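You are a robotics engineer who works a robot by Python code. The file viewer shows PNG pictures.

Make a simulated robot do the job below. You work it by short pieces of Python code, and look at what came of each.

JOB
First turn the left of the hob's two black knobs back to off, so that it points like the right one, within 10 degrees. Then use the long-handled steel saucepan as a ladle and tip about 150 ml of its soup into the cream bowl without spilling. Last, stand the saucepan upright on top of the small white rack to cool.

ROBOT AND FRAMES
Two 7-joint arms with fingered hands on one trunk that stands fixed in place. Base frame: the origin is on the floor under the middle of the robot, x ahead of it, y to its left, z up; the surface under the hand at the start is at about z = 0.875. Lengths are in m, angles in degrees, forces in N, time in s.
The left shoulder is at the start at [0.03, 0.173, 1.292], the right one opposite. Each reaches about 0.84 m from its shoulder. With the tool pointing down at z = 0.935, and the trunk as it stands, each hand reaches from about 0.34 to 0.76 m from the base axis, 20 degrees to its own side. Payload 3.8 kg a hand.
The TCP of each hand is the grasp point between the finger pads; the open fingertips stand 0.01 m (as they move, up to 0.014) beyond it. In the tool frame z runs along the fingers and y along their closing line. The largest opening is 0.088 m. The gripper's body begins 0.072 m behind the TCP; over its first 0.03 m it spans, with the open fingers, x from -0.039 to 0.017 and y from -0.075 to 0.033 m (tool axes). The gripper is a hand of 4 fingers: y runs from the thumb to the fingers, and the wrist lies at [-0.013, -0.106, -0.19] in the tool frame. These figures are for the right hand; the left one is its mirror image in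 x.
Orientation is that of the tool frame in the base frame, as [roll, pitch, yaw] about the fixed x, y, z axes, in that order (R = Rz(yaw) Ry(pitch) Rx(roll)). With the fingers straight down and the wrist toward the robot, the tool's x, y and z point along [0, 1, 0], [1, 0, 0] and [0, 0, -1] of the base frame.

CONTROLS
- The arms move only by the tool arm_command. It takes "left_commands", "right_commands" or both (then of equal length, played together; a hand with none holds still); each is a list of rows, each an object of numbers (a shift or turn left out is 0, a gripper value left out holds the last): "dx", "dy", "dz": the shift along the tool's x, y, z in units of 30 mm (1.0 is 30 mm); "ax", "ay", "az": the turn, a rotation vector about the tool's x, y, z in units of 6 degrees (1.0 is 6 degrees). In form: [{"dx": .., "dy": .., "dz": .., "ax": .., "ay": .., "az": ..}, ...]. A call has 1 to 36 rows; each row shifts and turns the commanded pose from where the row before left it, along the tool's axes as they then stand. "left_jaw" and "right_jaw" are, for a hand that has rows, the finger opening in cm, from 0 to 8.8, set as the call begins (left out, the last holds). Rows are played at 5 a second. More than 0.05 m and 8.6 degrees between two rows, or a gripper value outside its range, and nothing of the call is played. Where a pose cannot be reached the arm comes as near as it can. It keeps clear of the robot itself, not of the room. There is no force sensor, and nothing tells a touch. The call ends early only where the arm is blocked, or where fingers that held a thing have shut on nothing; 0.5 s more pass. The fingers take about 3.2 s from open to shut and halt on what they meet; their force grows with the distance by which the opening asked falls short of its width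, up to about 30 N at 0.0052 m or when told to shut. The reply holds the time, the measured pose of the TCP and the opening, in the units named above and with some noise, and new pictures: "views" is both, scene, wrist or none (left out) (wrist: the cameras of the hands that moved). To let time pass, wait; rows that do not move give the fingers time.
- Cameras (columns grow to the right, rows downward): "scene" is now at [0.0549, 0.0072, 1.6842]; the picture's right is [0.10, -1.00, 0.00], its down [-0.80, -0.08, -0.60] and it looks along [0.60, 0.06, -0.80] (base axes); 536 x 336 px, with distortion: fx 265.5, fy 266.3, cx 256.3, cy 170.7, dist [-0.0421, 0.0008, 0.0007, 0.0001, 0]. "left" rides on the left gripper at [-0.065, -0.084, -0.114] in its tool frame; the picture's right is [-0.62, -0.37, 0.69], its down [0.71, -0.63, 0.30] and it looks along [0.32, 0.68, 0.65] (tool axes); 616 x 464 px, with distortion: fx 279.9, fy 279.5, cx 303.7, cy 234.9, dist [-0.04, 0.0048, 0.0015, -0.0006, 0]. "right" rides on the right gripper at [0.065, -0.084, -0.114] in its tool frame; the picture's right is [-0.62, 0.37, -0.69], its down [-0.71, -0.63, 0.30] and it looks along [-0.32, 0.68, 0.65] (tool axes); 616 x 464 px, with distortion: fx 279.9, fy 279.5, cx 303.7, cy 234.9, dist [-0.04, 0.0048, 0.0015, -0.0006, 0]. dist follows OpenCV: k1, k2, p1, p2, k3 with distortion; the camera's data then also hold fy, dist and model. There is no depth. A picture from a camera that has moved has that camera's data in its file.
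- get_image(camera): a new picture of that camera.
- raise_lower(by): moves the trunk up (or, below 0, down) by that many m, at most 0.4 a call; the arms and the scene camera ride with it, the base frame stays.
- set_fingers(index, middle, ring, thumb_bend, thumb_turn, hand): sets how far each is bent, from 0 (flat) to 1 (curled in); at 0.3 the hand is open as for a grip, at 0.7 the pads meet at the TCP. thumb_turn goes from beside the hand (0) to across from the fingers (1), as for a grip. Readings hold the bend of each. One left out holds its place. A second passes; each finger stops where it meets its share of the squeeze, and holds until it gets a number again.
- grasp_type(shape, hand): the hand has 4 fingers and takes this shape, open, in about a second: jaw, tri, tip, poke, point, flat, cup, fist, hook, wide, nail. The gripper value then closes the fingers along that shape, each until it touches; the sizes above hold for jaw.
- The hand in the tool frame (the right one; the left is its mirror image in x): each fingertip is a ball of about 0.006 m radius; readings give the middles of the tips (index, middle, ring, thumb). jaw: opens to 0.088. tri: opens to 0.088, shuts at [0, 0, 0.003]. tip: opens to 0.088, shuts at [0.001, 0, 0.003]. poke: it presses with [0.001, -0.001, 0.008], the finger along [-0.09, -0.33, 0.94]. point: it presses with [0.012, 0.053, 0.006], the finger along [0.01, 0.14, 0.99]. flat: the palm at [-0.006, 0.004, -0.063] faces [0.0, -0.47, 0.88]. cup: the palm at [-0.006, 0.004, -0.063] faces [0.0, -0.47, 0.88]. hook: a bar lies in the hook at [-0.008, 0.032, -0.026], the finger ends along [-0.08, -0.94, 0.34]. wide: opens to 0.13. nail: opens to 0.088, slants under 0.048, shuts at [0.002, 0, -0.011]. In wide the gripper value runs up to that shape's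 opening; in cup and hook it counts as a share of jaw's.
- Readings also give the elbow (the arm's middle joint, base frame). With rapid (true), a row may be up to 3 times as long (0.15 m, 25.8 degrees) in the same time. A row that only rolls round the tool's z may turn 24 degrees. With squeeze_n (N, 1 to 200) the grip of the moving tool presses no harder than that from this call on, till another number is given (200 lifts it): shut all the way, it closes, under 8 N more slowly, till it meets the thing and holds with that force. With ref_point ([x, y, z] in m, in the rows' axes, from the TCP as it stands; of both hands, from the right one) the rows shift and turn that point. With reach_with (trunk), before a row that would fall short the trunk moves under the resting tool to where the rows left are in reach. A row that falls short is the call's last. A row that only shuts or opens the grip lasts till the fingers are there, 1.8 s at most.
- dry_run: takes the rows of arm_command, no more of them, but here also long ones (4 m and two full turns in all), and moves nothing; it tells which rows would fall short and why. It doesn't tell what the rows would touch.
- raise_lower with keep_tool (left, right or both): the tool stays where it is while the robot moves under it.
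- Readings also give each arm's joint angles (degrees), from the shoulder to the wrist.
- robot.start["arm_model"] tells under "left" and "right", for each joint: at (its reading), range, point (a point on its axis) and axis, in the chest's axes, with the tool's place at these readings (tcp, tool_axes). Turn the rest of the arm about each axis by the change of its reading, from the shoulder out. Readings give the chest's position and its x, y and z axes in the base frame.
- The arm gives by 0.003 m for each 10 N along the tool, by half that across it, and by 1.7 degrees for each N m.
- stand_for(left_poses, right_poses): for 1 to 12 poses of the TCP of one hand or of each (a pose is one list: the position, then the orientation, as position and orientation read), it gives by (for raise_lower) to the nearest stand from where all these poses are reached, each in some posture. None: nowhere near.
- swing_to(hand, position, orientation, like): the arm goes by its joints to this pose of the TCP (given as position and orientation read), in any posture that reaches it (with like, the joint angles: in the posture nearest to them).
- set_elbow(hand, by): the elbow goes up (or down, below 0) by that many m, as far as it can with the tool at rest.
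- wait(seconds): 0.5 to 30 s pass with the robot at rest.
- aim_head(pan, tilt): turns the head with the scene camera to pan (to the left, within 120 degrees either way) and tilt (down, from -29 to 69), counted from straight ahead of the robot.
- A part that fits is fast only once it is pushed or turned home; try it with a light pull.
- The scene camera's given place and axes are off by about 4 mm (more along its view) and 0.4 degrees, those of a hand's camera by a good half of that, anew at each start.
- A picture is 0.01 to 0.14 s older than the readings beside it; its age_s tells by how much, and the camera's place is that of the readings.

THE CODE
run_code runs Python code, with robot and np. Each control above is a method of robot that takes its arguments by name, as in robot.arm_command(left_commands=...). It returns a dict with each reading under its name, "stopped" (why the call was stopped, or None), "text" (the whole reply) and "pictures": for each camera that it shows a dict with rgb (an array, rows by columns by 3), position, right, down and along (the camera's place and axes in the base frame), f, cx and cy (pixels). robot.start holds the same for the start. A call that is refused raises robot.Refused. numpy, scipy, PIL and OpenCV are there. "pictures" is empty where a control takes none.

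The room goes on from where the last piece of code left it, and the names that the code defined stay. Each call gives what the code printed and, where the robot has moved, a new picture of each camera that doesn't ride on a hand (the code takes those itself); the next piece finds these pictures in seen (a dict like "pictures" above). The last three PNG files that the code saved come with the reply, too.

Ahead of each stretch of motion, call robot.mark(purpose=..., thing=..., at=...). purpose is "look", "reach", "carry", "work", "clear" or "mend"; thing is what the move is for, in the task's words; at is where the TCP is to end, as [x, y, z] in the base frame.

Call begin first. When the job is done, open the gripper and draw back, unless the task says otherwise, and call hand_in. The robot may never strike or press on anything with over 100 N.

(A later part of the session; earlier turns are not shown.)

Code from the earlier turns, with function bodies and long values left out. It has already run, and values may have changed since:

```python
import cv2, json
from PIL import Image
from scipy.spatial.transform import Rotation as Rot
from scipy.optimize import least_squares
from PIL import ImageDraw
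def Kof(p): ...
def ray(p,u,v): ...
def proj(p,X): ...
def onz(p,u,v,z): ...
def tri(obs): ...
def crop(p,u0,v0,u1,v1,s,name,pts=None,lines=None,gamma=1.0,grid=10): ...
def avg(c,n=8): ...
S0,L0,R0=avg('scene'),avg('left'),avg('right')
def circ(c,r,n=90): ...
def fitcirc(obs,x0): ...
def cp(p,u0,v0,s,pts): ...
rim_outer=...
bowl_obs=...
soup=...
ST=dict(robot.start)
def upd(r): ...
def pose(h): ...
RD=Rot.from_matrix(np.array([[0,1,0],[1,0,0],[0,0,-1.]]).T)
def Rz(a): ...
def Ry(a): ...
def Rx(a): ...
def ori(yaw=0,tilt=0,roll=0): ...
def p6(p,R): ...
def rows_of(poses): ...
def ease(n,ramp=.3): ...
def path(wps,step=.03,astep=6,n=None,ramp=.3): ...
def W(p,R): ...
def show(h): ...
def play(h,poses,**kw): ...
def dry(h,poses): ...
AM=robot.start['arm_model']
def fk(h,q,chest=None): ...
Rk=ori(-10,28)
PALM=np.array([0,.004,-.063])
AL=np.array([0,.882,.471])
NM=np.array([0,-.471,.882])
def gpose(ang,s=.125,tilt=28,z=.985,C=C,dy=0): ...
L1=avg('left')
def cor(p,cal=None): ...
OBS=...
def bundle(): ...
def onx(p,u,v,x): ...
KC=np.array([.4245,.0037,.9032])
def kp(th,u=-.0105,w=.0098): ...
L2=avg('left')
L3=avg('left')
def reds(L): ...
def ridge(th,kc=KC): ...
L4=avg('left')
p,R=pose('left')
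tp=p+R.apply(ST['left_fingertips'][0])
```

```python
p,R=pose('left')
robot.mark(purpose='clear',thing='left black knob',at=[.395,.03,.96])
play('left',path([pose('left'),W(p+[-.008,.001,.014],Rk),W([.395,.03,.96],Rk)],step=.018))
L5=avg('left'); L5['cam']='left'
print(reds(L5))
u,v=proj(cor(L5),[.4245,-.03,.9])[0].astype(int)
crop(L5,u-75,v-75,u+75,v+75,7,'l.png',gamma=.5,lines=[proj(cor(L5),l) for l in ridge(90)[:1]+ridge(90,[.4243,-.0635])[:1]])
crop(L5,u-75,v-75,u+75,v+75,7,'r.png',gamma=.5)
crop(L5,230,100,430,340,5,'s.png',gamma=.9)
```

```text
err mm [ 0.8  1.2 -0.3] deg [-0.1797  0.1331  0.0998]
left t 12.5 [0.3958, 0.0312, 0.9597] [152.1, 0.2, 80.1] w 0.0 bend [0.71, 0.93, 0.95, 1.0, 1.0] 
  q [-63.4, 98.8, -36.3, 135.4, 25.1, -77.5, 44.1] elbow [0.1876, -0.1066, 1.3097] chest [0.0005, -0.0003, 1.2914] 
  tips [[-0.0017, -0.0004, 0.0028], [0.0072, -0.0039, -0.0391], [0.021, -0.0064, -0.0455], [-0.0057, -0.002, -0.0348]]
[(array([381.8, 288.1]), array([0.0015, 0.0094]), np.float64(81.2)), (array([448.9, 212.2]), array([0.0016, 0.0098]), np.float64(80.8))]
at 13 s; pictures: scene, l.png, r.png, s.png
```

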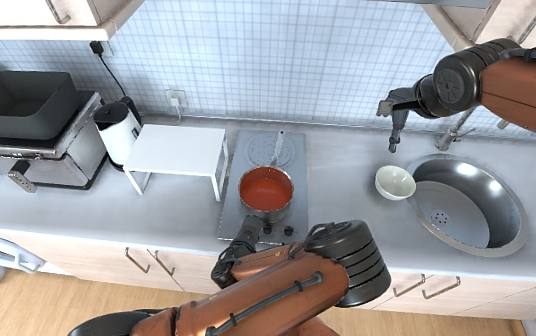

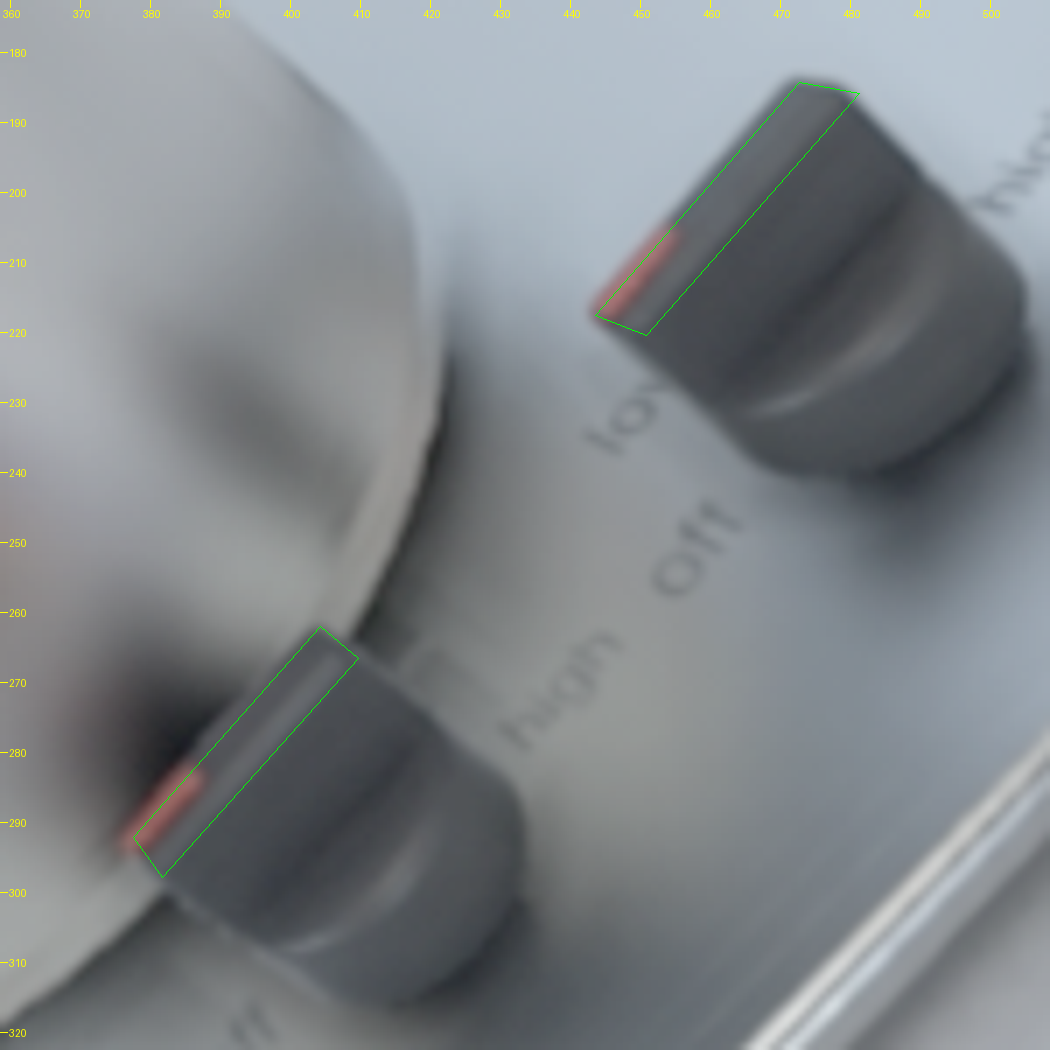

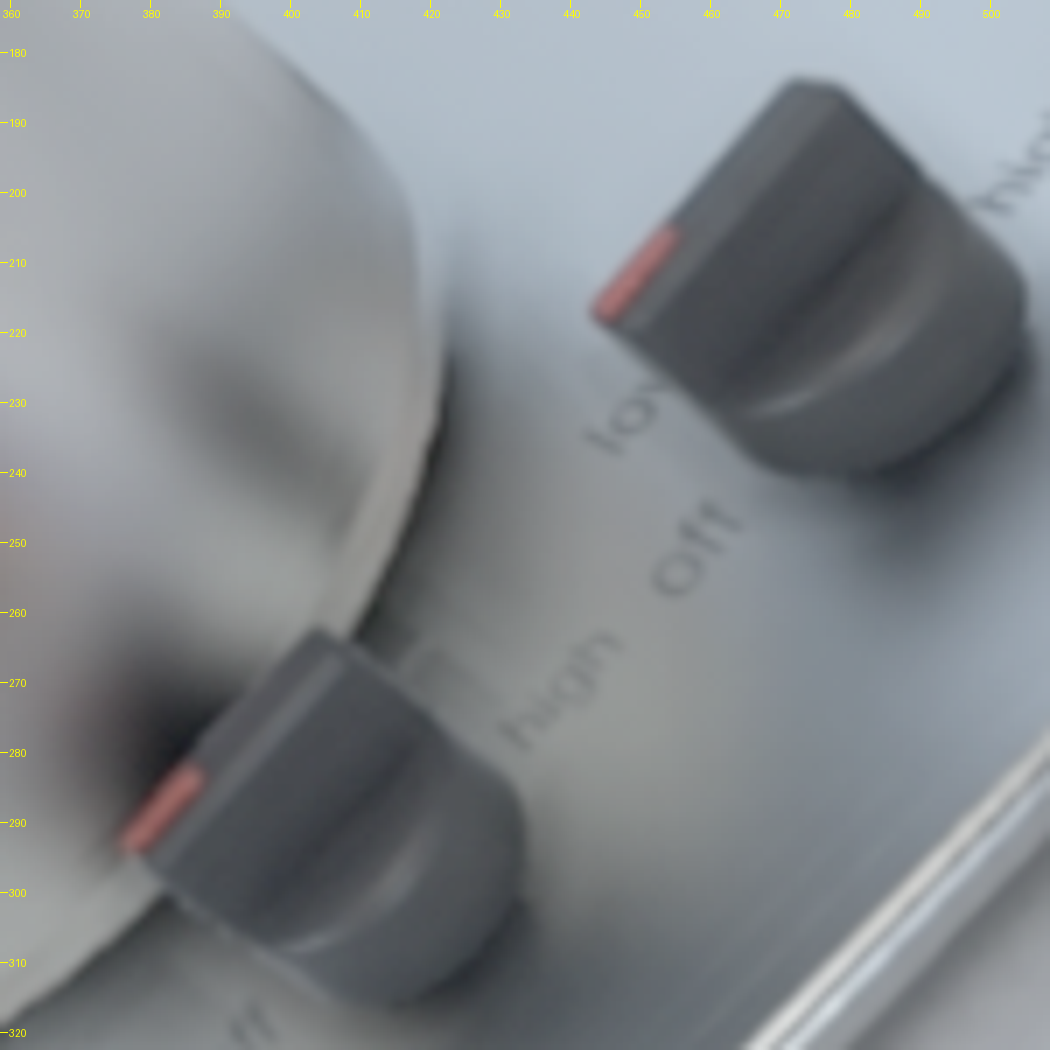

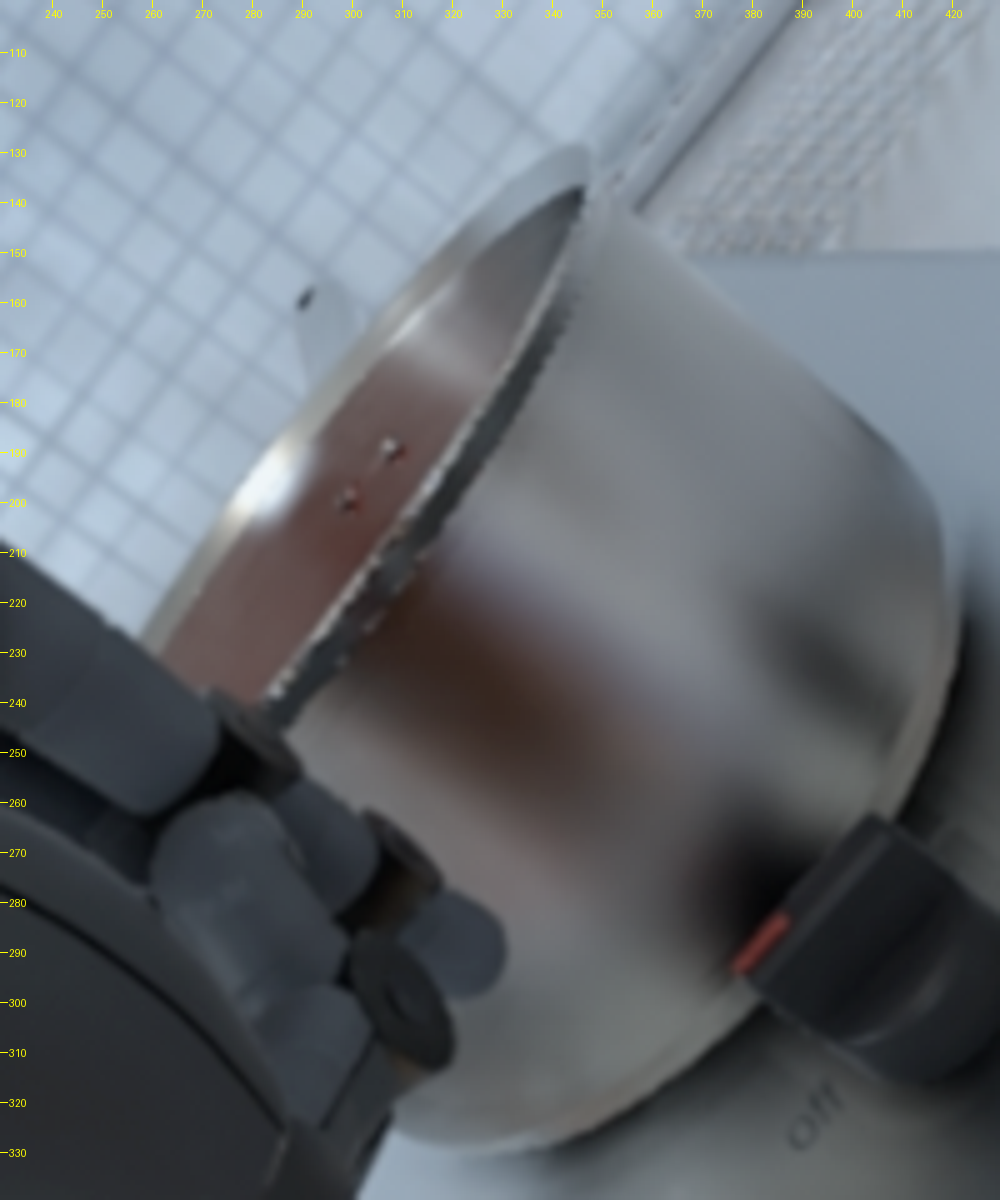

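```python
OBS['hole'].append((L5,290.3,159))
X=bundle()
def cobs(obs):
    cc={}
    for p,u,v in obs: cc.setdefault(id(p),cor(p))
    return [(cc[id(p)],u,v) for p,u,v in obs]
def fitc(obs,x0,fix=None):
    obs=cobs(obs)
    def full(x):
        y=np.array(x,float)
        for k,v in (fix or {}).items(): y[k]=v
        return y
    def res(x):
        x=full(x); out=[]; cache={}
        for p,u,v in obs:
            if id(p) not in cache: cache[id(p)]=proj(p,circ(x[:3],x[3],360))
            out.append(cv2.pointPolygonTest((cache[id(p)]).astype(np.float32),(float(u),float(v)),True))
        return out
    s=least_squares(res,x0,diff_step=None,x_scale=.01,jac=lambda x:np.array([(np.array(res(x+d))-np.array(res(x-d)))/4e-4 for d in np.eye(4)*2e-4]).T)
    return full(s.x),np.std(s.fun)
rim5=cp(L5,230,100,5,[(580,143),(500,185),(400,290),(300,410),(200,545),(140,632),(275,695),(370,560),(470,420),(550,285)])+cp(L1,220,100,5,[(505,82),(400,200),(280,355),(170,505),(165,612),(270,475),(400,295),(470,180)])
print('rim',fitc(rim_outer+rim5,[.525,.015,.975,.09]))
print('soup',fitc(soup,[.525,.015,.92,.08]))
print('bowl',fitc(bowl_obs,[.62,-.43,.93,.068]))
for z in (.925,.935,.945): print(fitc(bowl_obs,[.62,-.43,.93,.068],{2:z}))
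print('spout',tri(cobs([(S0,500,127),(R0,417,355.5)])),'tap base',onz(cor(S0),442,146,.877))
print('rivets',tri(cobs([(L0,572.5,209.7),(R0,82,156),(L5,298.7,199.7)])),tri(cobs([(L0,588,200.7),(R0,89.7,166.5),(L5,307.7,189.3)])))
def ortho(p,z,x0,x1,y0,y1,res=.0004):
    xs=np.arange(x1,x0,-res); ys=np.arange(y1,y0,-res); Y,Xx=np.meshgrid(ys,xs)
    uv=proj(cor(p),np.c_[Xx.ravel(),Y.ravel(),np.full(Y.size,z)]).reshape(*Y.shape,2).astype(np.float32)
    return cv2.remap(p['rgb'],uv[...,0],uv[...,1],cv2.INTER_CUBIC)
ims=[ortho(p,.975,.58,.80,-.06,.04,.00025) for p in (L0,R0,S0)]
im=Image.fromarray(np.hstack(ims)); d=ImageDraw.Draw(im)
for x in np.arange(.6,.8,.02): d.text((0,(.8-x)/.00025-5),'-%.2f'%x,fill=(255,255,0))
im.save('s.png')
```

```text
scene [ 1.974  -1.1871  3.8032] [0.0625 0.2622 0.2329]
left [ 1.5388 -1.5031 -1.1672] [0.0815 0.0076 0.0246]
right [-0.5893 -0.4633 -0.0878] [ 0.0318 -0.0293 -0.0575]
hole [ 0.7664 -0.0238  0.9879]
hFL [0.8771 0.159  0.8796]
hFR [ 0.8782 -0.1291  0.8795]
hNR [ 0.383  -0.1281  0.8796]
rFR [0.7174 0.1742 1.0338]
rNR [0.5231 0.1747 1.0338]
redL [0.4337 0.0038 0.9088]
redR [ 0.4244 -0.0549  0.9086]
rms 0.5071401357277858 max 1.3096067830986158
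rim (array([0.526 , 0.0169, 0.9816, 0.089 ]), np.float64(0.7946489028640689))
soup (array([0.5191, 0.0163, 0.9124, 0.0844]), np.float64(1.015827727383503))
bowl (array([ 0.6308, -0.4355,  0.9228,  0.0703]), np.float64(0.25992911094237886))
(array([ 0.6295, -0.4344,  0.925 ,  0.07  ]), np.float64(0.2676877560907948))
(array([ 0.6236, -0.4291,  0.935 ,  0.069 ]), np.float64(0.4388124016455359))
(array([ 0.6178, -0.4238,  0.945 ,  0.068 ]), np.float64(0.7015639560734951))
spout (array([ 0.7258, -0.7137,  1.1184]), [0.0001, 0.0001]) tap base [ 0.8627 -0.7034  0.877 ]
rivets (array([0.61  , 0.0124, 0.9601]), [0.0011, 0.0002, 0.0013]) (array([ 0.6068, -0.0052,  0.9593]), [0.0006, 0.001, 0.0015])
at 13 s; pictures: s.png
```

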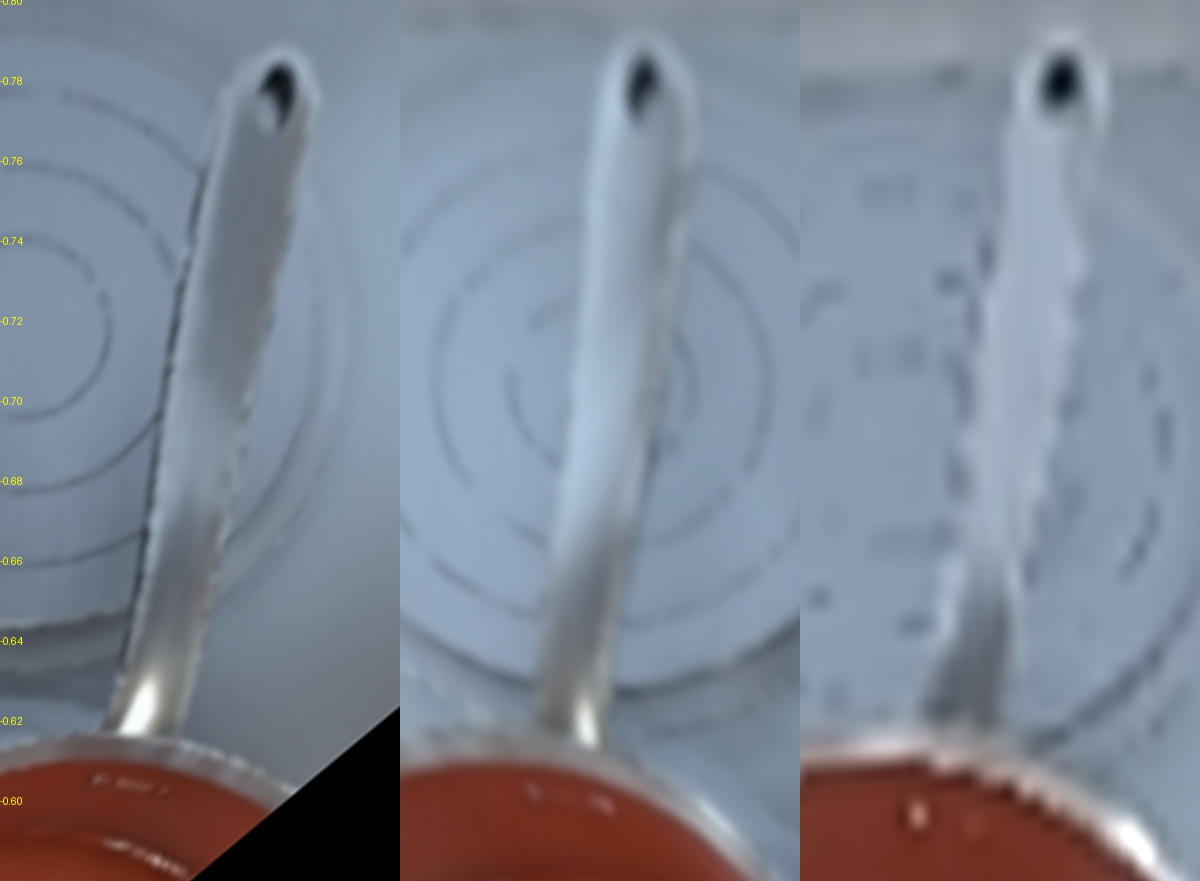

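```python
C=np.array([.526,.0169,0]); PHI=-9.5
g=gpose(PHI,s=.125,z=.98,C=C)
robot.mark(purpose='reach',thing='long-handled steel saucepan',at=list(map(float,g[0])))
upd(robot.grasp_type(shape='hook',hand='right')); show('right')
def an(t): t=np.atleast_2d(t); return np.c_[t[:,0],(t-PALM)@AL,(t-PALM)@NM]
print(an(ST['right_fingertips']))
R1=avg('right'); R1['cam']='right'; S2=avg('scene'); S2['cam']='scene'
crop(R1,200,130,520,400,4,'r.png',gamma=.7)
crop(S2,340,60,460,170,8,'s.png',gamma=.7)
TL=dict(L0,position=np.array([-.065,-.084,-.114]),right=RD.inv().apply(L0['right']),down=RD.inv().apply(L0['down']),along=RD.inv().apply(L0['along']))
for uv in [(209,207),(266,223),(286,229),(293,230),(275,250),(304,272),(321,289)]: print(uv,an(onx(cor(TL),*uv,-.004)))
```

```text
right t 14.1 [0.4538, -0.2175, 1.3203] [-180.0, 0.1, 89.9] w 0.0401 bend [0.56, 0.49, 0.56, 0.74, 0.14] 
  q [0.4, 0.1, 4.5, 116.0, -37.0, 31.7, 23.7] elbow [0.0642, -0.2845, 1.5996] chest [0.0005, -0.0004, 1.2914] 
  tips [[0.0065, 0.0305, -0.0126], [-0.0093, 0.034, -0.0059], [-0.0241, 0.0286, -0.0119], [0.041, 0.0409, -0.0344]]
[[ 0.0065  0.0471  0.032 ]
 [-0.0093  0.0534  0.0362]
 [-0.0241  0.0458  0.0335]
 [ 0.041   0.046   0.0078]]
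(209, 207) [[-0.004   0.0287 -0.013 ]]
(266, 223) [[-0.004   0.0545  0.0175]]
(286, 229) [[-0.004   0.066   0.0317]]
(293, 230) [[-0.004   0.0722  0.0372]]
(275, 250) [[-0.004   0.0305  0.027 ]]
(304, 272) [[-0.004   0.0282  0.0467]]
(321, 289) [[-0.004   0.0226  0.0583]]
at 14 s; pictures: scene, r.png, s.png
```

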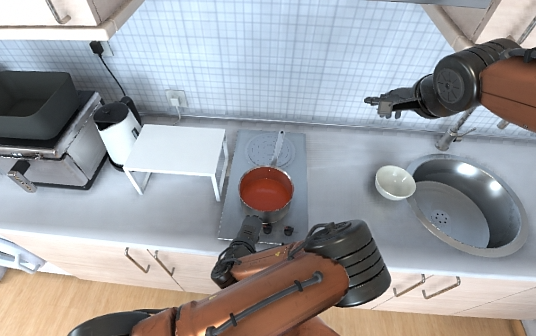

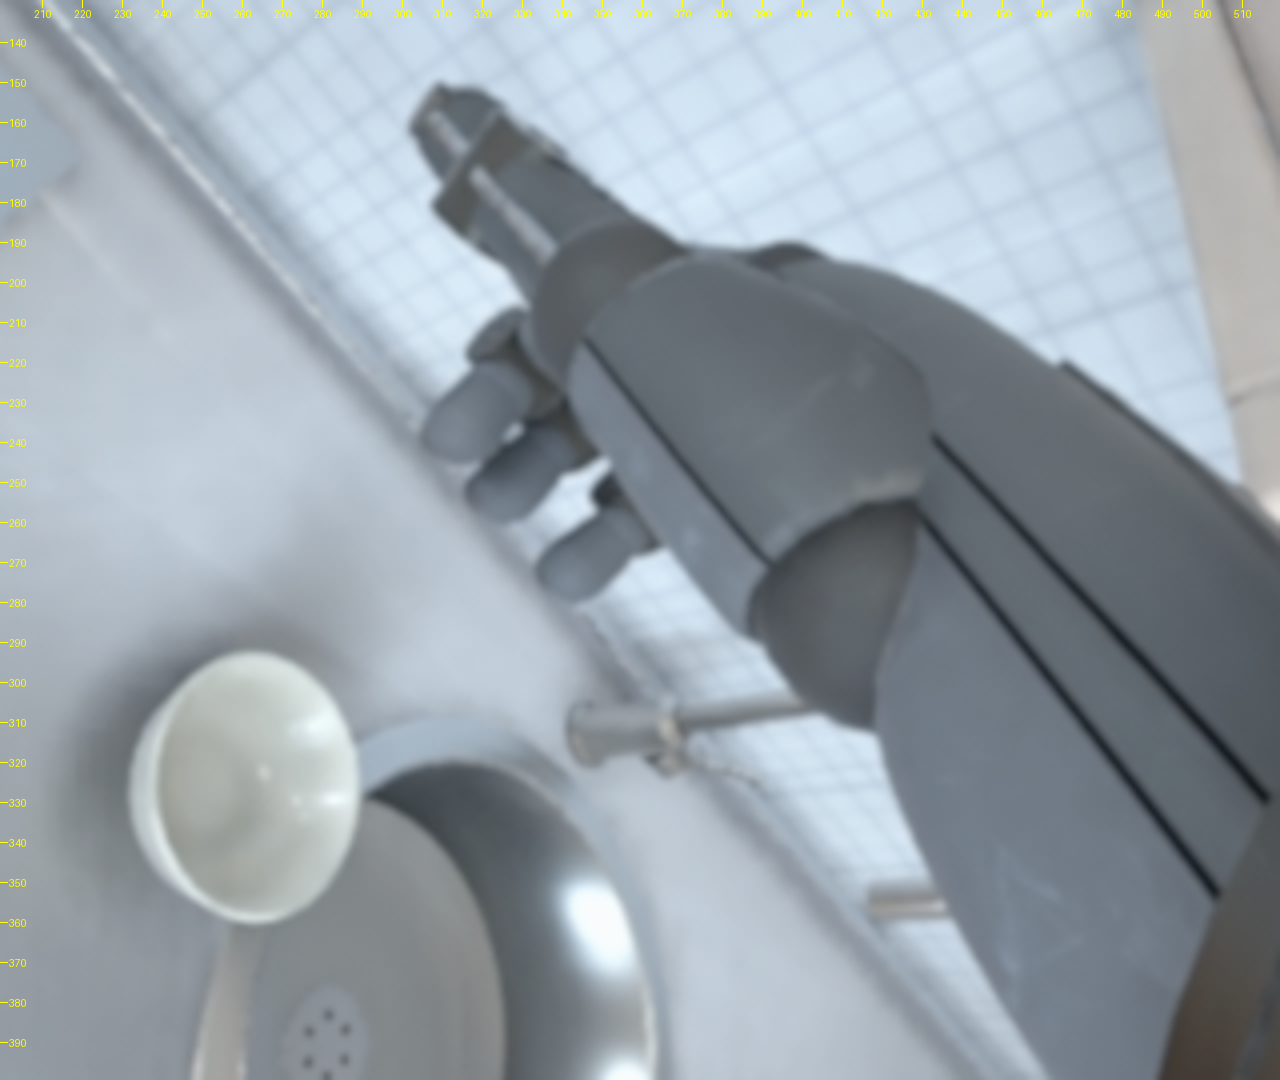

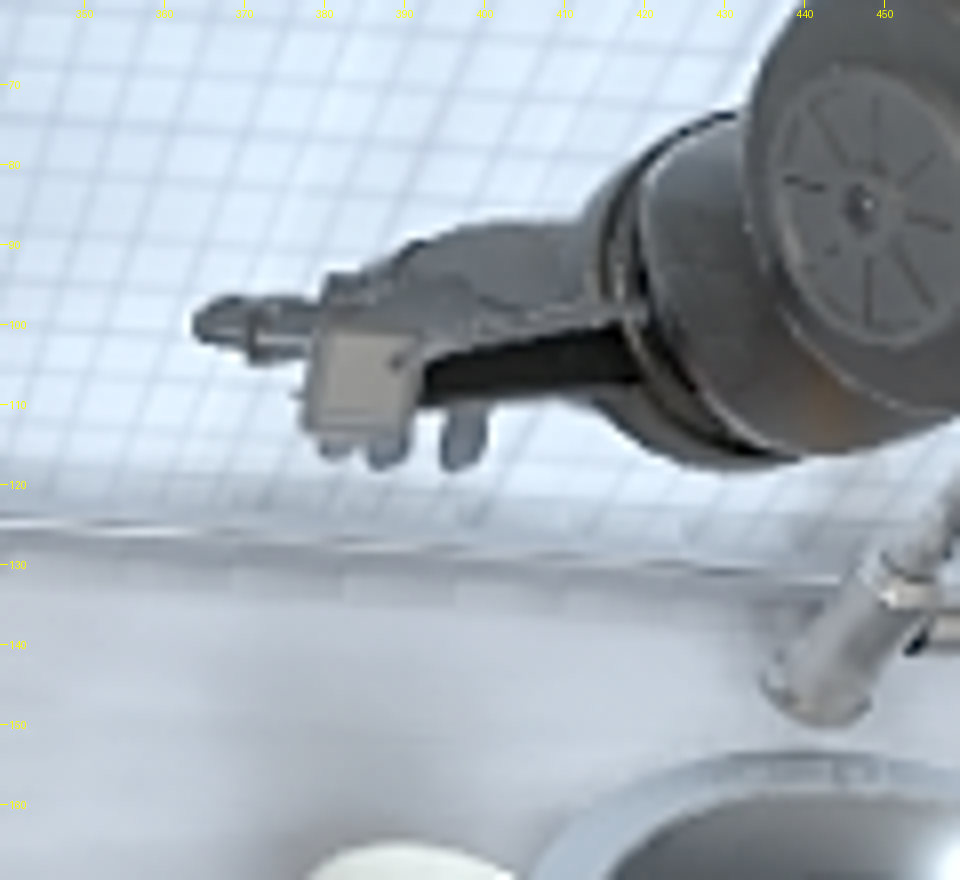

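```python
for uv in [(190,290),(285,342),(340,365),(366,382),(283,352),(308,299),(272,272)]: print(uv,an(onx(cor(TL),*uv,-.003)))
def ik(h,tp,q0,chest=None,wq=2e-5):
    rg=np.array(AM[h]['range']); q0=np.clip(q0,rg[:,0]+1,rg[:,1]-1)
    def res(q):
        p,R,_=fk(h,q,chest); return np.r_[p-tp[0],.2*(R*tp[1].inv()).as_rotvec(),wq*(q-q0)]
    s=least_squares(res,q0,bounds=(rg[:,0],rg[:,1])); return s.x,np.linalg.norm(s.fun[:6]),fk(h,s.x,chest)[2]
def track(h,poses,q,chest=None,every=4):
    for i,tp in enumerate(poses):
        q,e,pts=ik(h,tp,q,chest)
        if i%every==0 or i==len(poses)-1: print(i,q.round(0),round(e,4),'elbow',pts[3].round(3),'wrist',pts[5].round(3))
    return q
DZ=.17
park=W([.39,.37,1.15+DZ],ori(-20,25))
qL=track('left',path([pose('left'),park],step=.04),np.array(ST['left_joint angles']))
def campose(h,tp):
    B=L0 if h=='left' else R0; p0,R_0=np.array(robot.start[h+'_position']),Rot.from_euler('xyz',robot.start[h+'_orientation'],degrees=True)
    D=tp[1]*R_0.inv(); return dict(B,position=tp[0]+D.apply(B['position']-p0),right=D.apply(B['right']),down=D.apply(B['down']),along=D.apply(B['along']))
print(proj(campose('left',(park[0]-[0,0,DZ],park[1])),[[.62,.32,1.034],[.62,.32,1.12],[.526,.017,.9],[.66,0,.97],[.63,-.435,.92],[.6,-.5,1.05]]))
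ch=np.array([0,0,1.2914-DZ])
pre=(g[0]-g[1].apply([0,0,.085]),g[1])
qR=track('right',path([pose('right'),(pre[0]+[0,0,DZ],pre[1])]),np.array(ST['right_joint angles']))
qR=track('right',path([pre,g]),qR,ch)
r=robot.dry_run(left_commands=rows_of([pose('left'),park])); print({k:v for k,v in r.items()})
```

```text
(190, 290) [[-0.003  -0.0277  0.0006]]
(285, 342) [[-0.003  -0.0262  0.0388]]
(340, 365) [[-0.003  -0.0218  0.066 ]]
(366, 382) [[-0.003  -0.0229  0.0802]]
(283, 352) [[-0.003  -0.0311  0.0383]]
(308, 299) [[-0.003   0.0081  0.05  ]]
(272, 272) [[-0.003   0.011   0.0283]]
0 [-63.  99. -36. 135.  25. -77.  44.] 0.0 elbow [ 0.19  -0.108  1.313] wrist [0.218 0.075 1.078]
4 [-61.  95. -45. 144.  14. -85.  49.] 0.0 elbow [ 0.208 -0.095  1.331] wrist [0.219 0.121 1.124]
8 [ -45.  113.  -93.  147.  -17. -115.   79.] 0.0299 elbow [ 0.265 -0.044  1.24 ] wrist [0.254 0.255 1.234]
12 [ -34.   77. -111.  143.  -58. -115.   54.] 0.0 elbow [0.307 0.063 1.42 ] wrist [0.225 0.342 1.346]
16 [ -26.   62. -121.  123.  -74. -115.   59.] 0.0 elbow [0.29  0.143 1.483] wrist [0.228 0.433 1.438]
18 [ -26.   59. -121.  121.  -75. -114.   59.] 0.0 elbow [0.284 0.151 1.492] wrist [0.229 0.442 1.447]
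[[ 352.1089  243.1303]
 [ 305.8284  209.2776]
 [ 581.7102  124.6733]
 [ 475.9805  103.8907]
 [ 637.8161  -75.78  ]
 [ 657.5839 -208.843 ]]
0 [  0.  -0.   4. 116. -37.  32.  24.] 0.0 elbow [ 0.065 -0.282  1.595] wrist [ 0.348 -0.23   1.51 ]
4 [  2.   4.   5. 116. -28.  24.  10.] 0.0 elbow [ 0.085 -0.283  1.592] wrist [ 0.362 -0.232  1.49 ]
8 [ 27.  18.  30. 110.  -0.  17. -35.] 0.0 elbow [ 0.155 -0.317  1.555] wrist [ 0.417 -0.239  1.432]
12 [ 36.  42.  47.  94.  -2.  24. -58.] 0.0 elbow [ 0.236 -0.359  1.46 ] wrist [ 0.495 -0.238  1.369]
16 [ 28.  66.  52.  65.  -6.  47. -78.] 0.0 elbow [ 0.311 -0.324  1.355] wrist [ 0.589 -0.222  1.308]
20 [ 21.  76.  53.  46.  -7.  61. -85.] 0.0 elbow [ 0.337 -0.277  1.317] wrist [ 0.627 -0.211  1.285]
0 [ 21.  76.  53.  46.  -7.  61. -85.] 0.0 elbow [ 0.336 -0.276  1.147] wrist [ 0.627 -0.211  1.115]
4 [ 17.  86.  52.  38.  -8.  59. -90.] 0.0 elbow [ 0.347 -0.237  1.099] wrist [ 0.634 -0.172  1.04 ]
{'stopped': None, 'text': 'left hand would fall short: row 1 (row 1: joint 4 at its end (1 is at the shoulder); short by 0.413 m and 8.0 degrees; another posture of the arm reaches the last pose; with reach_with the robot looks for a place from which the rows are in reach)\nleft fingertips at the last pose, as now bent (base frame): [[0.392, 0.367, 1.319], [0.376, 0.383, 1.356], [0.376, 0.397, 1.36], [0.373, 0.371, 1.351]]', 'left hand would fall short': 'row 1 (row 1: joint 4 at its end (1 is at the shoulder); short by 0.413 m and 8.0 degrees; another posture of the arm reaches the last pose; with reach_with the robot looks for a place from which the rows are in reach)', 'left fingertips at the last pose, as now bent (base frame)': [[0.392, 0.367, 1.319], [0.376, 0.383, 1.356], [0.376, 0.397, 1.36], [0.373, 0.371, 1.351]], 'pictures': {}}
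at 14 s; pictures: scene
```

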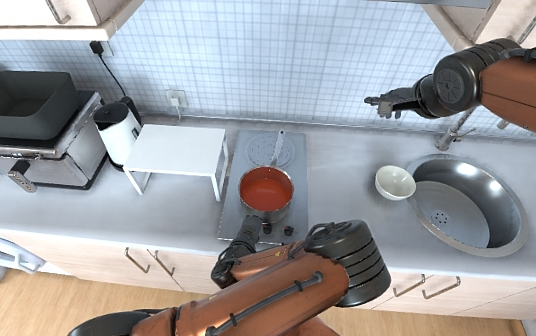

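```python
park=W([.40,.42,1.15+DZ],ori(-37,24))
print(proj(campose('left',(park[0]-[0,0,DZ],park[1])),[[.62,.32,1.034],[.62,.32,1.12],[.526,.017,.9],[.66,0,.97],[.63,-.435,.92],[.56,-.52,1.08]]))
ppL=path([pose('left'),W([.405,.20,1.0],ori(-20,25)),W([.405,.36,1.13],ori(-30,24)),park],step=.035)
qL=track('left',ppL,np.array(ST['left_joint angles']))
dry('left',ppL)
rng=np.random.default_rng(0); sols=[]
for i in range(40):
    q,e,pts=ik('left',park,rng.uniform(-100,100,7)*[1,1,1,0,1,1,1]+[0,0,0,100,0,0,0])
    if e<1e-3: sols.append((np.abs(q-ST['left_joint angles']).max(),q.round(0),pts[3].round(2)))
for s in sorted(sols,key=lambda s:s[0])[:25]: print(s)
```

```text
[[339.9699 250.0505]
 [294.0078 217.926 ]
 [505.5108 135.4935]
 [419.7612 131.6584]
 [498.93    15.2158]
 [498.8073 -86.3363]]
0 [-63.  99. -36. 135.  25. -77.  44.] 0.0 elbow [ 0.19  -0.108  1.313] wrist [0.218 0.075 1.078]
4 [-57. 102. -43. 138.  16. -86.  49.] 0.0 elbow [ 0.217 -0.092  1.29 ] wrist [0.225 0.126 1.084]
8 [ -36.  110.  -70.  139.   -7. -111.   56.] 0.0 elbow [ 0.291 -0.009  1.23 ] wrist [0.243 0.268 1.126]
12 [ -12.   82.  -85.  129.  -50. -115.   34.] 0.0 elbow [0.35  0.157 1.343] wrist [0.254 0.404 1.204]
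16 [  -8.   65.  -96.  115.  -72. -115.   39.] 0.0 elbow [0.322 0.218 1.425] wrist [0.264 0.49  1.313]
20 [ -10.   50. -103.  101.  -84. -115.   50.] 0.0 elbow [0.275 0.239 1.494] wrist [0.268 0.531 1.427]
23 [ -11.   46. -103.   98.  -87. -114.   53.] 0.0 elbow [0.26  0.241 1.51 ] wrist [0.269 0.535 1.45 ]
every row is in reach
left fingertips at the last pose, as now bent (base frame): [[0.401, 0.417, 1.319], [0.391, 0.436, 1.356], [0.395, 0.451, 1.36], [0.385, 0.426, 1.351]]
(np.float64(117.04961220095089), array([ -13.,   41.,  -99.,   98.,  -92., -108.,   53.]), array([0.24, 0.25, 1.53]))
(np.float64(136.48688598667238), array([-66., -38., -84.,  98.,   1.,  51., -75.]), array([-0.02,  0.44,  1.47]))
(np.float64(138.00447222557045), array([-67., -39., -83.,  98.,  -1.,  51., -73.]), array([-0.02,  0.45,  1.46]))
(np.float64(143.28183988755353), array([-68., -44., -78.,  98., -11.,  52., -65.]), array([-0.02,  0.46,  1.44]))
(np.float64(146.46709035721423), array([-69., -48., -76.,  98., -16.,  53., -61.]), array([-0.02,  0.47,  1.42]))
(np.float64(148.35672931379554), array([  23.,    8.,  -30.,   98., -123.,  -72.,   64.]), array([0.09, 0.32, 1.57]))
(np.float64(148.3589992722932), array([  23.,    8.,  -30.,   98., -123.,  -72.,   64.]), array([0.09, 0.32, 1.57]))
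(np.float64(149.23312283537945), array([  29.,    8.,  -24.,   98., -124.,  -72.,   65.]), array([0.09, 0.33, 1.57]))
(np.float64(151.03600570772937), array([  41.,    7.,  -10.,   98., -126.,  -70.,   66.]), array([0.08, 0.33, 1.57]))
(np.float64(151.08554784828794), array([  42.,    7.,  -10.,   98., -126.,  -70.,   66.]), array([0.08, 0.33, 1.57]))
(np.float64(151.49379282661235), array([  45.,    7.,   -6.,   98., -126.,  -70.,   66.]), array([0.08, 0.33, 1.57]))
(np.float64(152.38228099665045), array([  51.,    7.,    1.,   98., -127.,  -69.,   67.]), array([0.08, 0.34, 1.57]))
(np.float64(153.3227020224486), array([  58.,    7.,    8.,   98., -128.,  -68.,   67.]), array([0.07, 0.34, 1.57]))
(np.float64(154.2462813687333), array([  64.,    7.,   15.,   98., -129.,  -68.,   68.]), array([0.07, 0.34, 1.57]))
(np.float64(154.71325448820704), array([  78.,    8.,   31.,   98.,   49.,   66., -111.]), array([0.06, 0.35, 1.56]))
(np.float64(155.25114711040536), array([  73.,    8.,   26.,   98.,   49.,   67., -111.]), array([0.07, 0.34, 1.56]))
(np.float64(156.34982677882044), array([  63.,    7.,   14.,   98.,   51.,   68., -112.]), array([0.07, 0.34, 1.57]))
(np.float64(156.38690202857), array([  77.,    8.,   30.,   98., -131.,  -66.,   69.]), array([0.06, 0.35, 1.56]))
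(np.float64(156.40520728235003), array([  62.,    7.,   13.,   98.,   51.,   68., -112.]), array([0.07, 0.34, 1.57]))
(np.float64(157.03108184684896), array([  55.,    7.,    6.,   98.,   52.,   69., -113.]), array([0.08, 0.34, 1.57]))
(np.float64(157.32485389645169), array([  94.,   10.,   50.,   98.,   44.,   63., -108.]), array([0.05, 0.36, 1.56]))
(np.float64(157.36815188856784), array([  82.,    9.,   35.,   98., -132.,  -66.,   70.]), array([0.06, 0.35, 1.56]))
(np.float64(158.63695985276345), array([  37.,    7.,  -15.,   98.,   55.,   71., -115.]), array([0.09, 0.33, 1.57]))
(np.float64(159.94969520177904), array([-75., -61., -66.,  98., -38.,  60., -45.]), array([-0.01,  0.49,  1.36]))
(np.float64(162.93744557300383), array([100.,  71., 123.,  98., -52.,  68., -35.]), array([0.01, 0.5 , 1.3 ]))
at 14 s; pictures: scene
```

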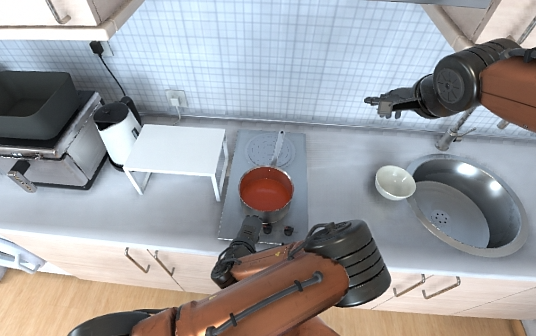

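```python
park=W([.40,.42,1.15+DZ],ori(-37,21))
g=gpose(PHI,s=.127,z=.98,C=C); pre=(g[0]-g[1].apply([0,0,.09]),g[1])
N=22
ppL=path([pose('left'),W([.405,.20,1.0],ori(-20,24)),W([.405,.36,1.13],ori(-30,21)),park],n=N)
ppR=path([pose('right'),(pre[0]+[0,0,DZ],pre[1])],n=N)
t=robot.dry_run(left_commands=rows_of(ppL),right_commands=rows_of(ppR))['text']; print(t)
if t.startswith('every row'):
    robot.mark(purpose='reach',thing='long-handled steel saucepan',at=list(map(float,pre[0])))
    upd(robot.set_fingers(thumb_turn=.85,thumb_bend=.42,hand='right')); print(an(ST['right_fingertips']))
    r=upd(robot.arm_command(left_commands=rows_of(ppL),right_commands=rows_of(ppR))); show('left'); show('right'); print(an(ST['right_fingertips']))
    L6=avg('left'); L6['cam']='left'; R2=avg('right'); R2['cam']='right'; S3=avg('scene'); S3['cam']='scene'
    ok=np.linalg.norm(pose('left')[0]-park[0])<.02 and np.linalg.norm(pose('right')[0]-ppR[-1][0])<.01
    if ok:
        upd(robot.raise_lower(by=-DZ)); show('left'); show('right')
    L7=avg('left'); L7['cam']='left'; R3=avg('right'); R3['cam']='right'; S4=avg('scene'); S4['cam']='scene'
    Image.fromarray(L7['rgb']).resize((1232,928),Image.LANCZOS).save('l.png')
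    Image.fromarray(R3['rgb']).resize((1232,928),Image.LANCZOS).save('r.png')
    Image.fromarray(S4['rgb']).resize((1608,1008),Image.LANCZOS).save('s.png')
```

```text
every row is in reach
left fingertips at the last pose, as now bent (base frame): [[0.401, 0.417, 1.319], [0.392, 0.435, 1.357], [0.397, 0.449, 1.362], [0.386, 0.424, 1.352]]
right fingertips at the last pose, as now bent (base frame): [[0.643, -0.008, 1.197], [0.66, -0.005, 1.194], [0.673, -0.015, 1.196], [0.609, -0.004, 1.223]]
[[ 0.0066  0.0442  0.0322]
 [-0.0087  0.0495  0.0362]
 [-0.0246  0.0437  0.0331]
 [ 0.0692  0.0036  0.0409]]
left t 20.3 [0.4032, 0.4183, 1.3209] [158.9, 0.3, 53.0] w 0.0 bend [0.71, 0.93, 0.95, 1.0, 1.0] 
  q [-16.6, 31.2, -91.9, 97.0, -102.0, -95.7, 56.4] elbow [0.1956, 0.2564, 1.5573] chest [0.0007, -0.0002, 1.291] 
  tips [[-0.0017, -0.0004, 0.0028], [0.0072, -0.0039, -0.0391], [0.021, -0.0064, -0.0455], [-0.0057, -0.002, -0.0348]]
right t 20.3 [0.647, -0.0311, 1.1716] [152.0, -0.1, 170.4] w 0.0551 bend [0.59, 0.52, 0.57, 0.42, 0.86] 
  q [19.7, 74.1, 48.6, 45.3, -1.4, 61.1, -87.0] elbow [0.3377, -0.2712, 1.3252] chest [0.0007, -0.0002, 1.291] 
  tips [[0.0066, 0.0278, -0.0138], [-0.0087, 0.0306, -0.0078], [-0.0246, 0.0269, -0.0132], [0.0187, -0.0391, 0.0017]]
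[[ 0.0066  0.0442  0.0322]
 [-0.0087  0.0495  0.0362]
 [-0.0246  0.0437  0.0331]
 [ 0.0187 -0.0075  0.0774]]
left t 23.0 [0.4017, 0.4181, 1.1522] [158.9, 0.3, 53.0] w 0.0 bend [0.71, 0.93, 0.95, 1.0, 1.0] 
  q [-16.7, 31.2, -92.0, 97.1, -102.0, -95.7, 56.3] elbow [0.2015, 0.252, 1.3864] chest [0.0001, 0.0015, 1.1237] 
  tips [[-0.0017, -0.0004, 0.0028], [0.0072, -0.0039, -0.0391], [0.021, -0.0064, -0.0455], [-0.0057, -0.002, -0.0348]]
right t 23.0 [0.6473, -0.0297, 1.0028] [152.0, -0.1, 170.4] w 0.0551 bend [0.59, 0.52, 0.57, 0.42, 0.86] 
  q [19.5, 74.0, 48.1, 45.0, -0.9, 61.2, -87.2] elbow [0.3362, -0.2726, 1.1597] chest [0.0001, 0.0015, 1.1237] 
  tips [[0.0066, 0.0278, -0.0138], [-0.0087, 0.0306, -0.0078], [-0.0246, 0.0269, -0.0132], [0.0187, -0.0391, 0.0017]]
at 23 s; pictures: scene, l.png, r.png, s.png
```

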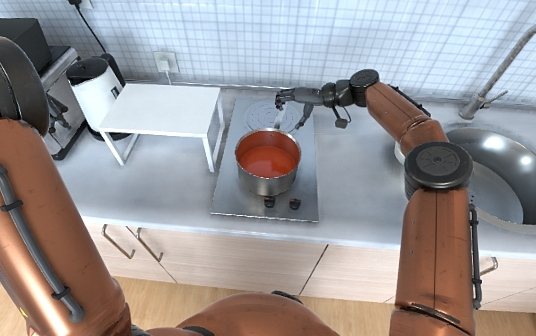

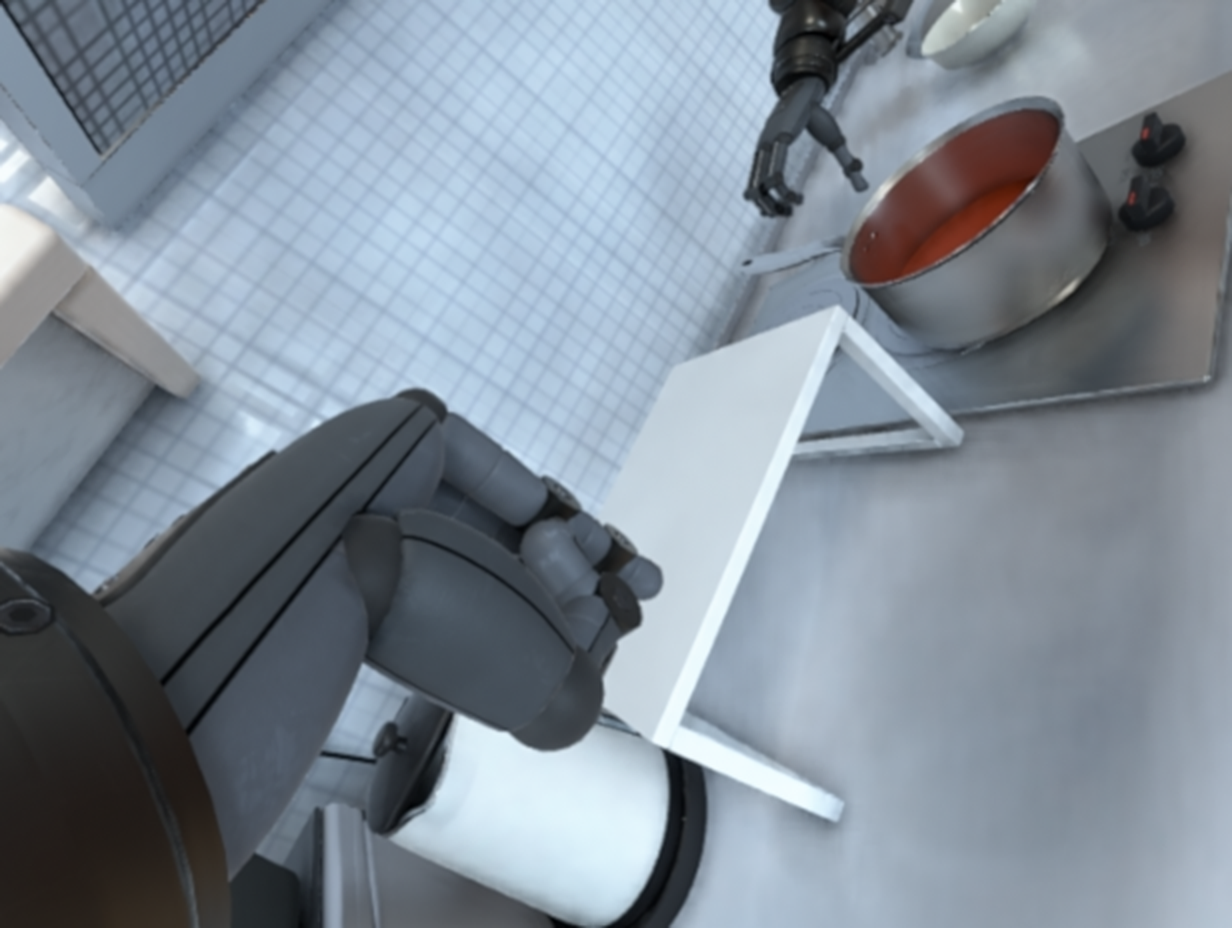

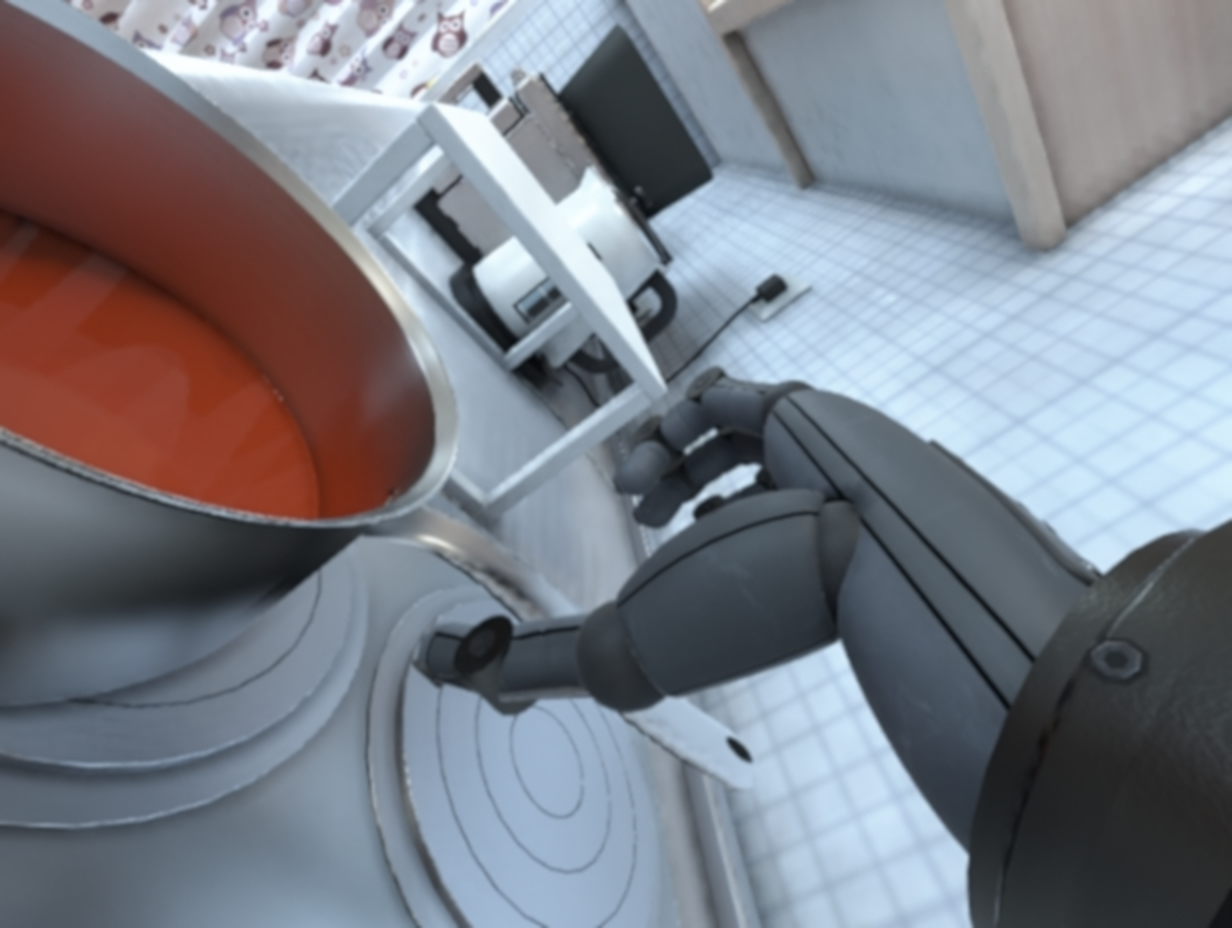

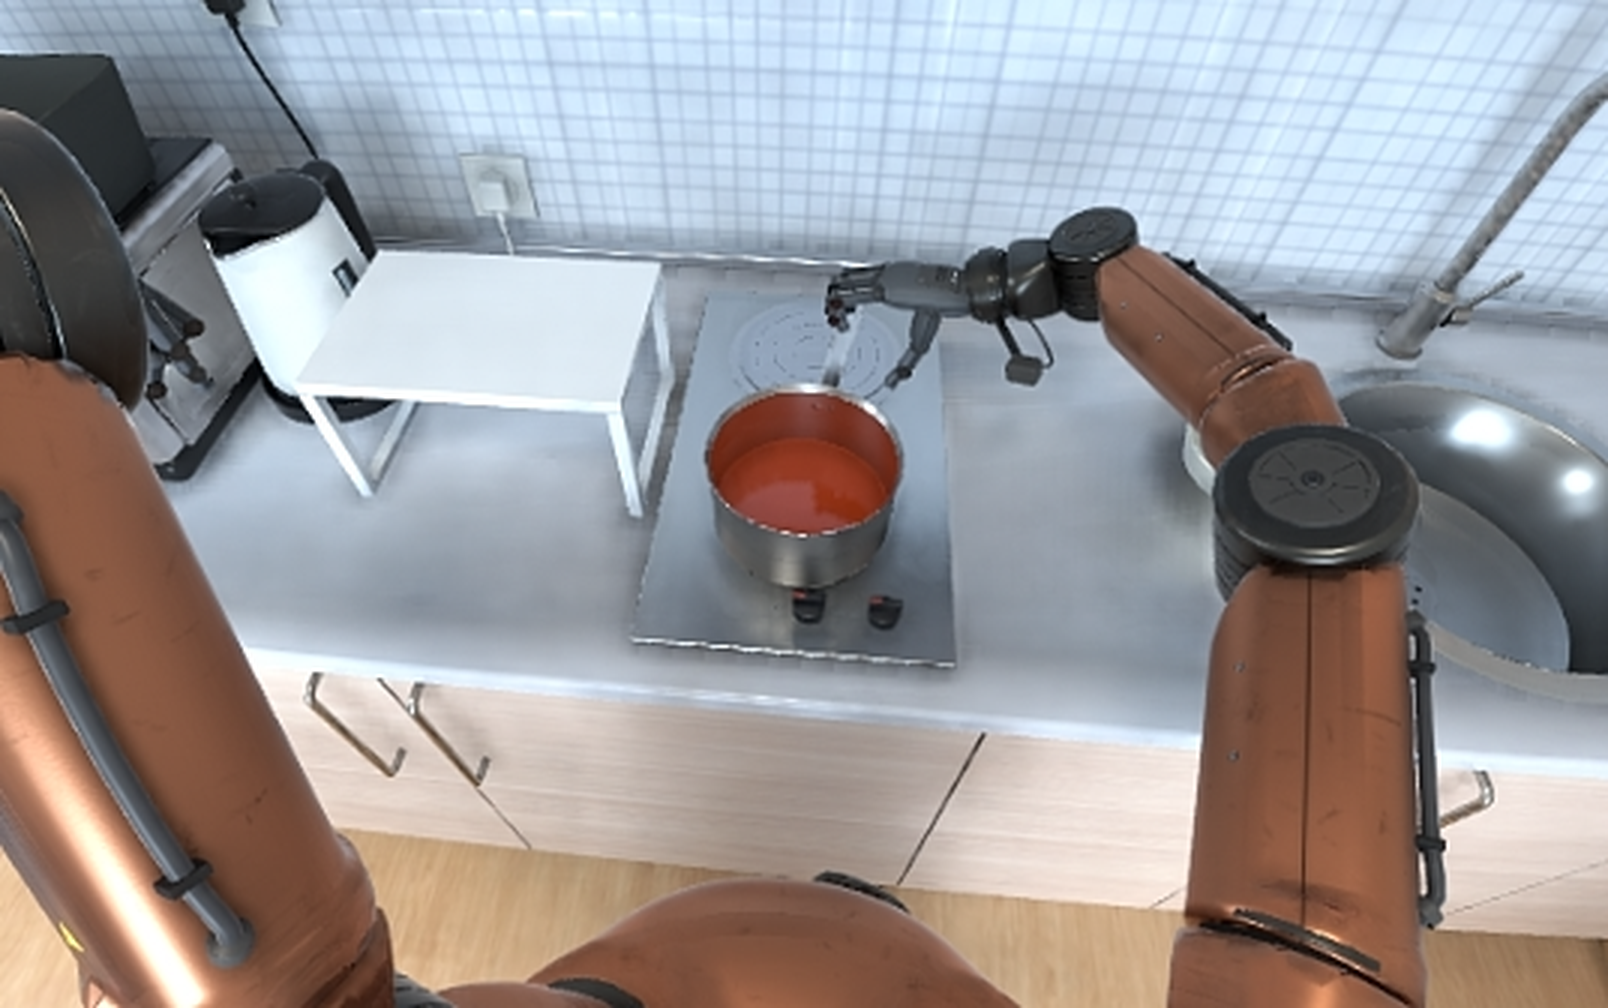

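```python
crop(R3,150,170,410,410,5,'r.png',gamma=.9)
crop(L7,360,0,616,200,5,'l.png',gamma=.9)
crop(R2,0,130,360,464,4,'s.png',gamma=.9)
```

```text
at 23 s; pictures: r.png, l.png, s.png
```

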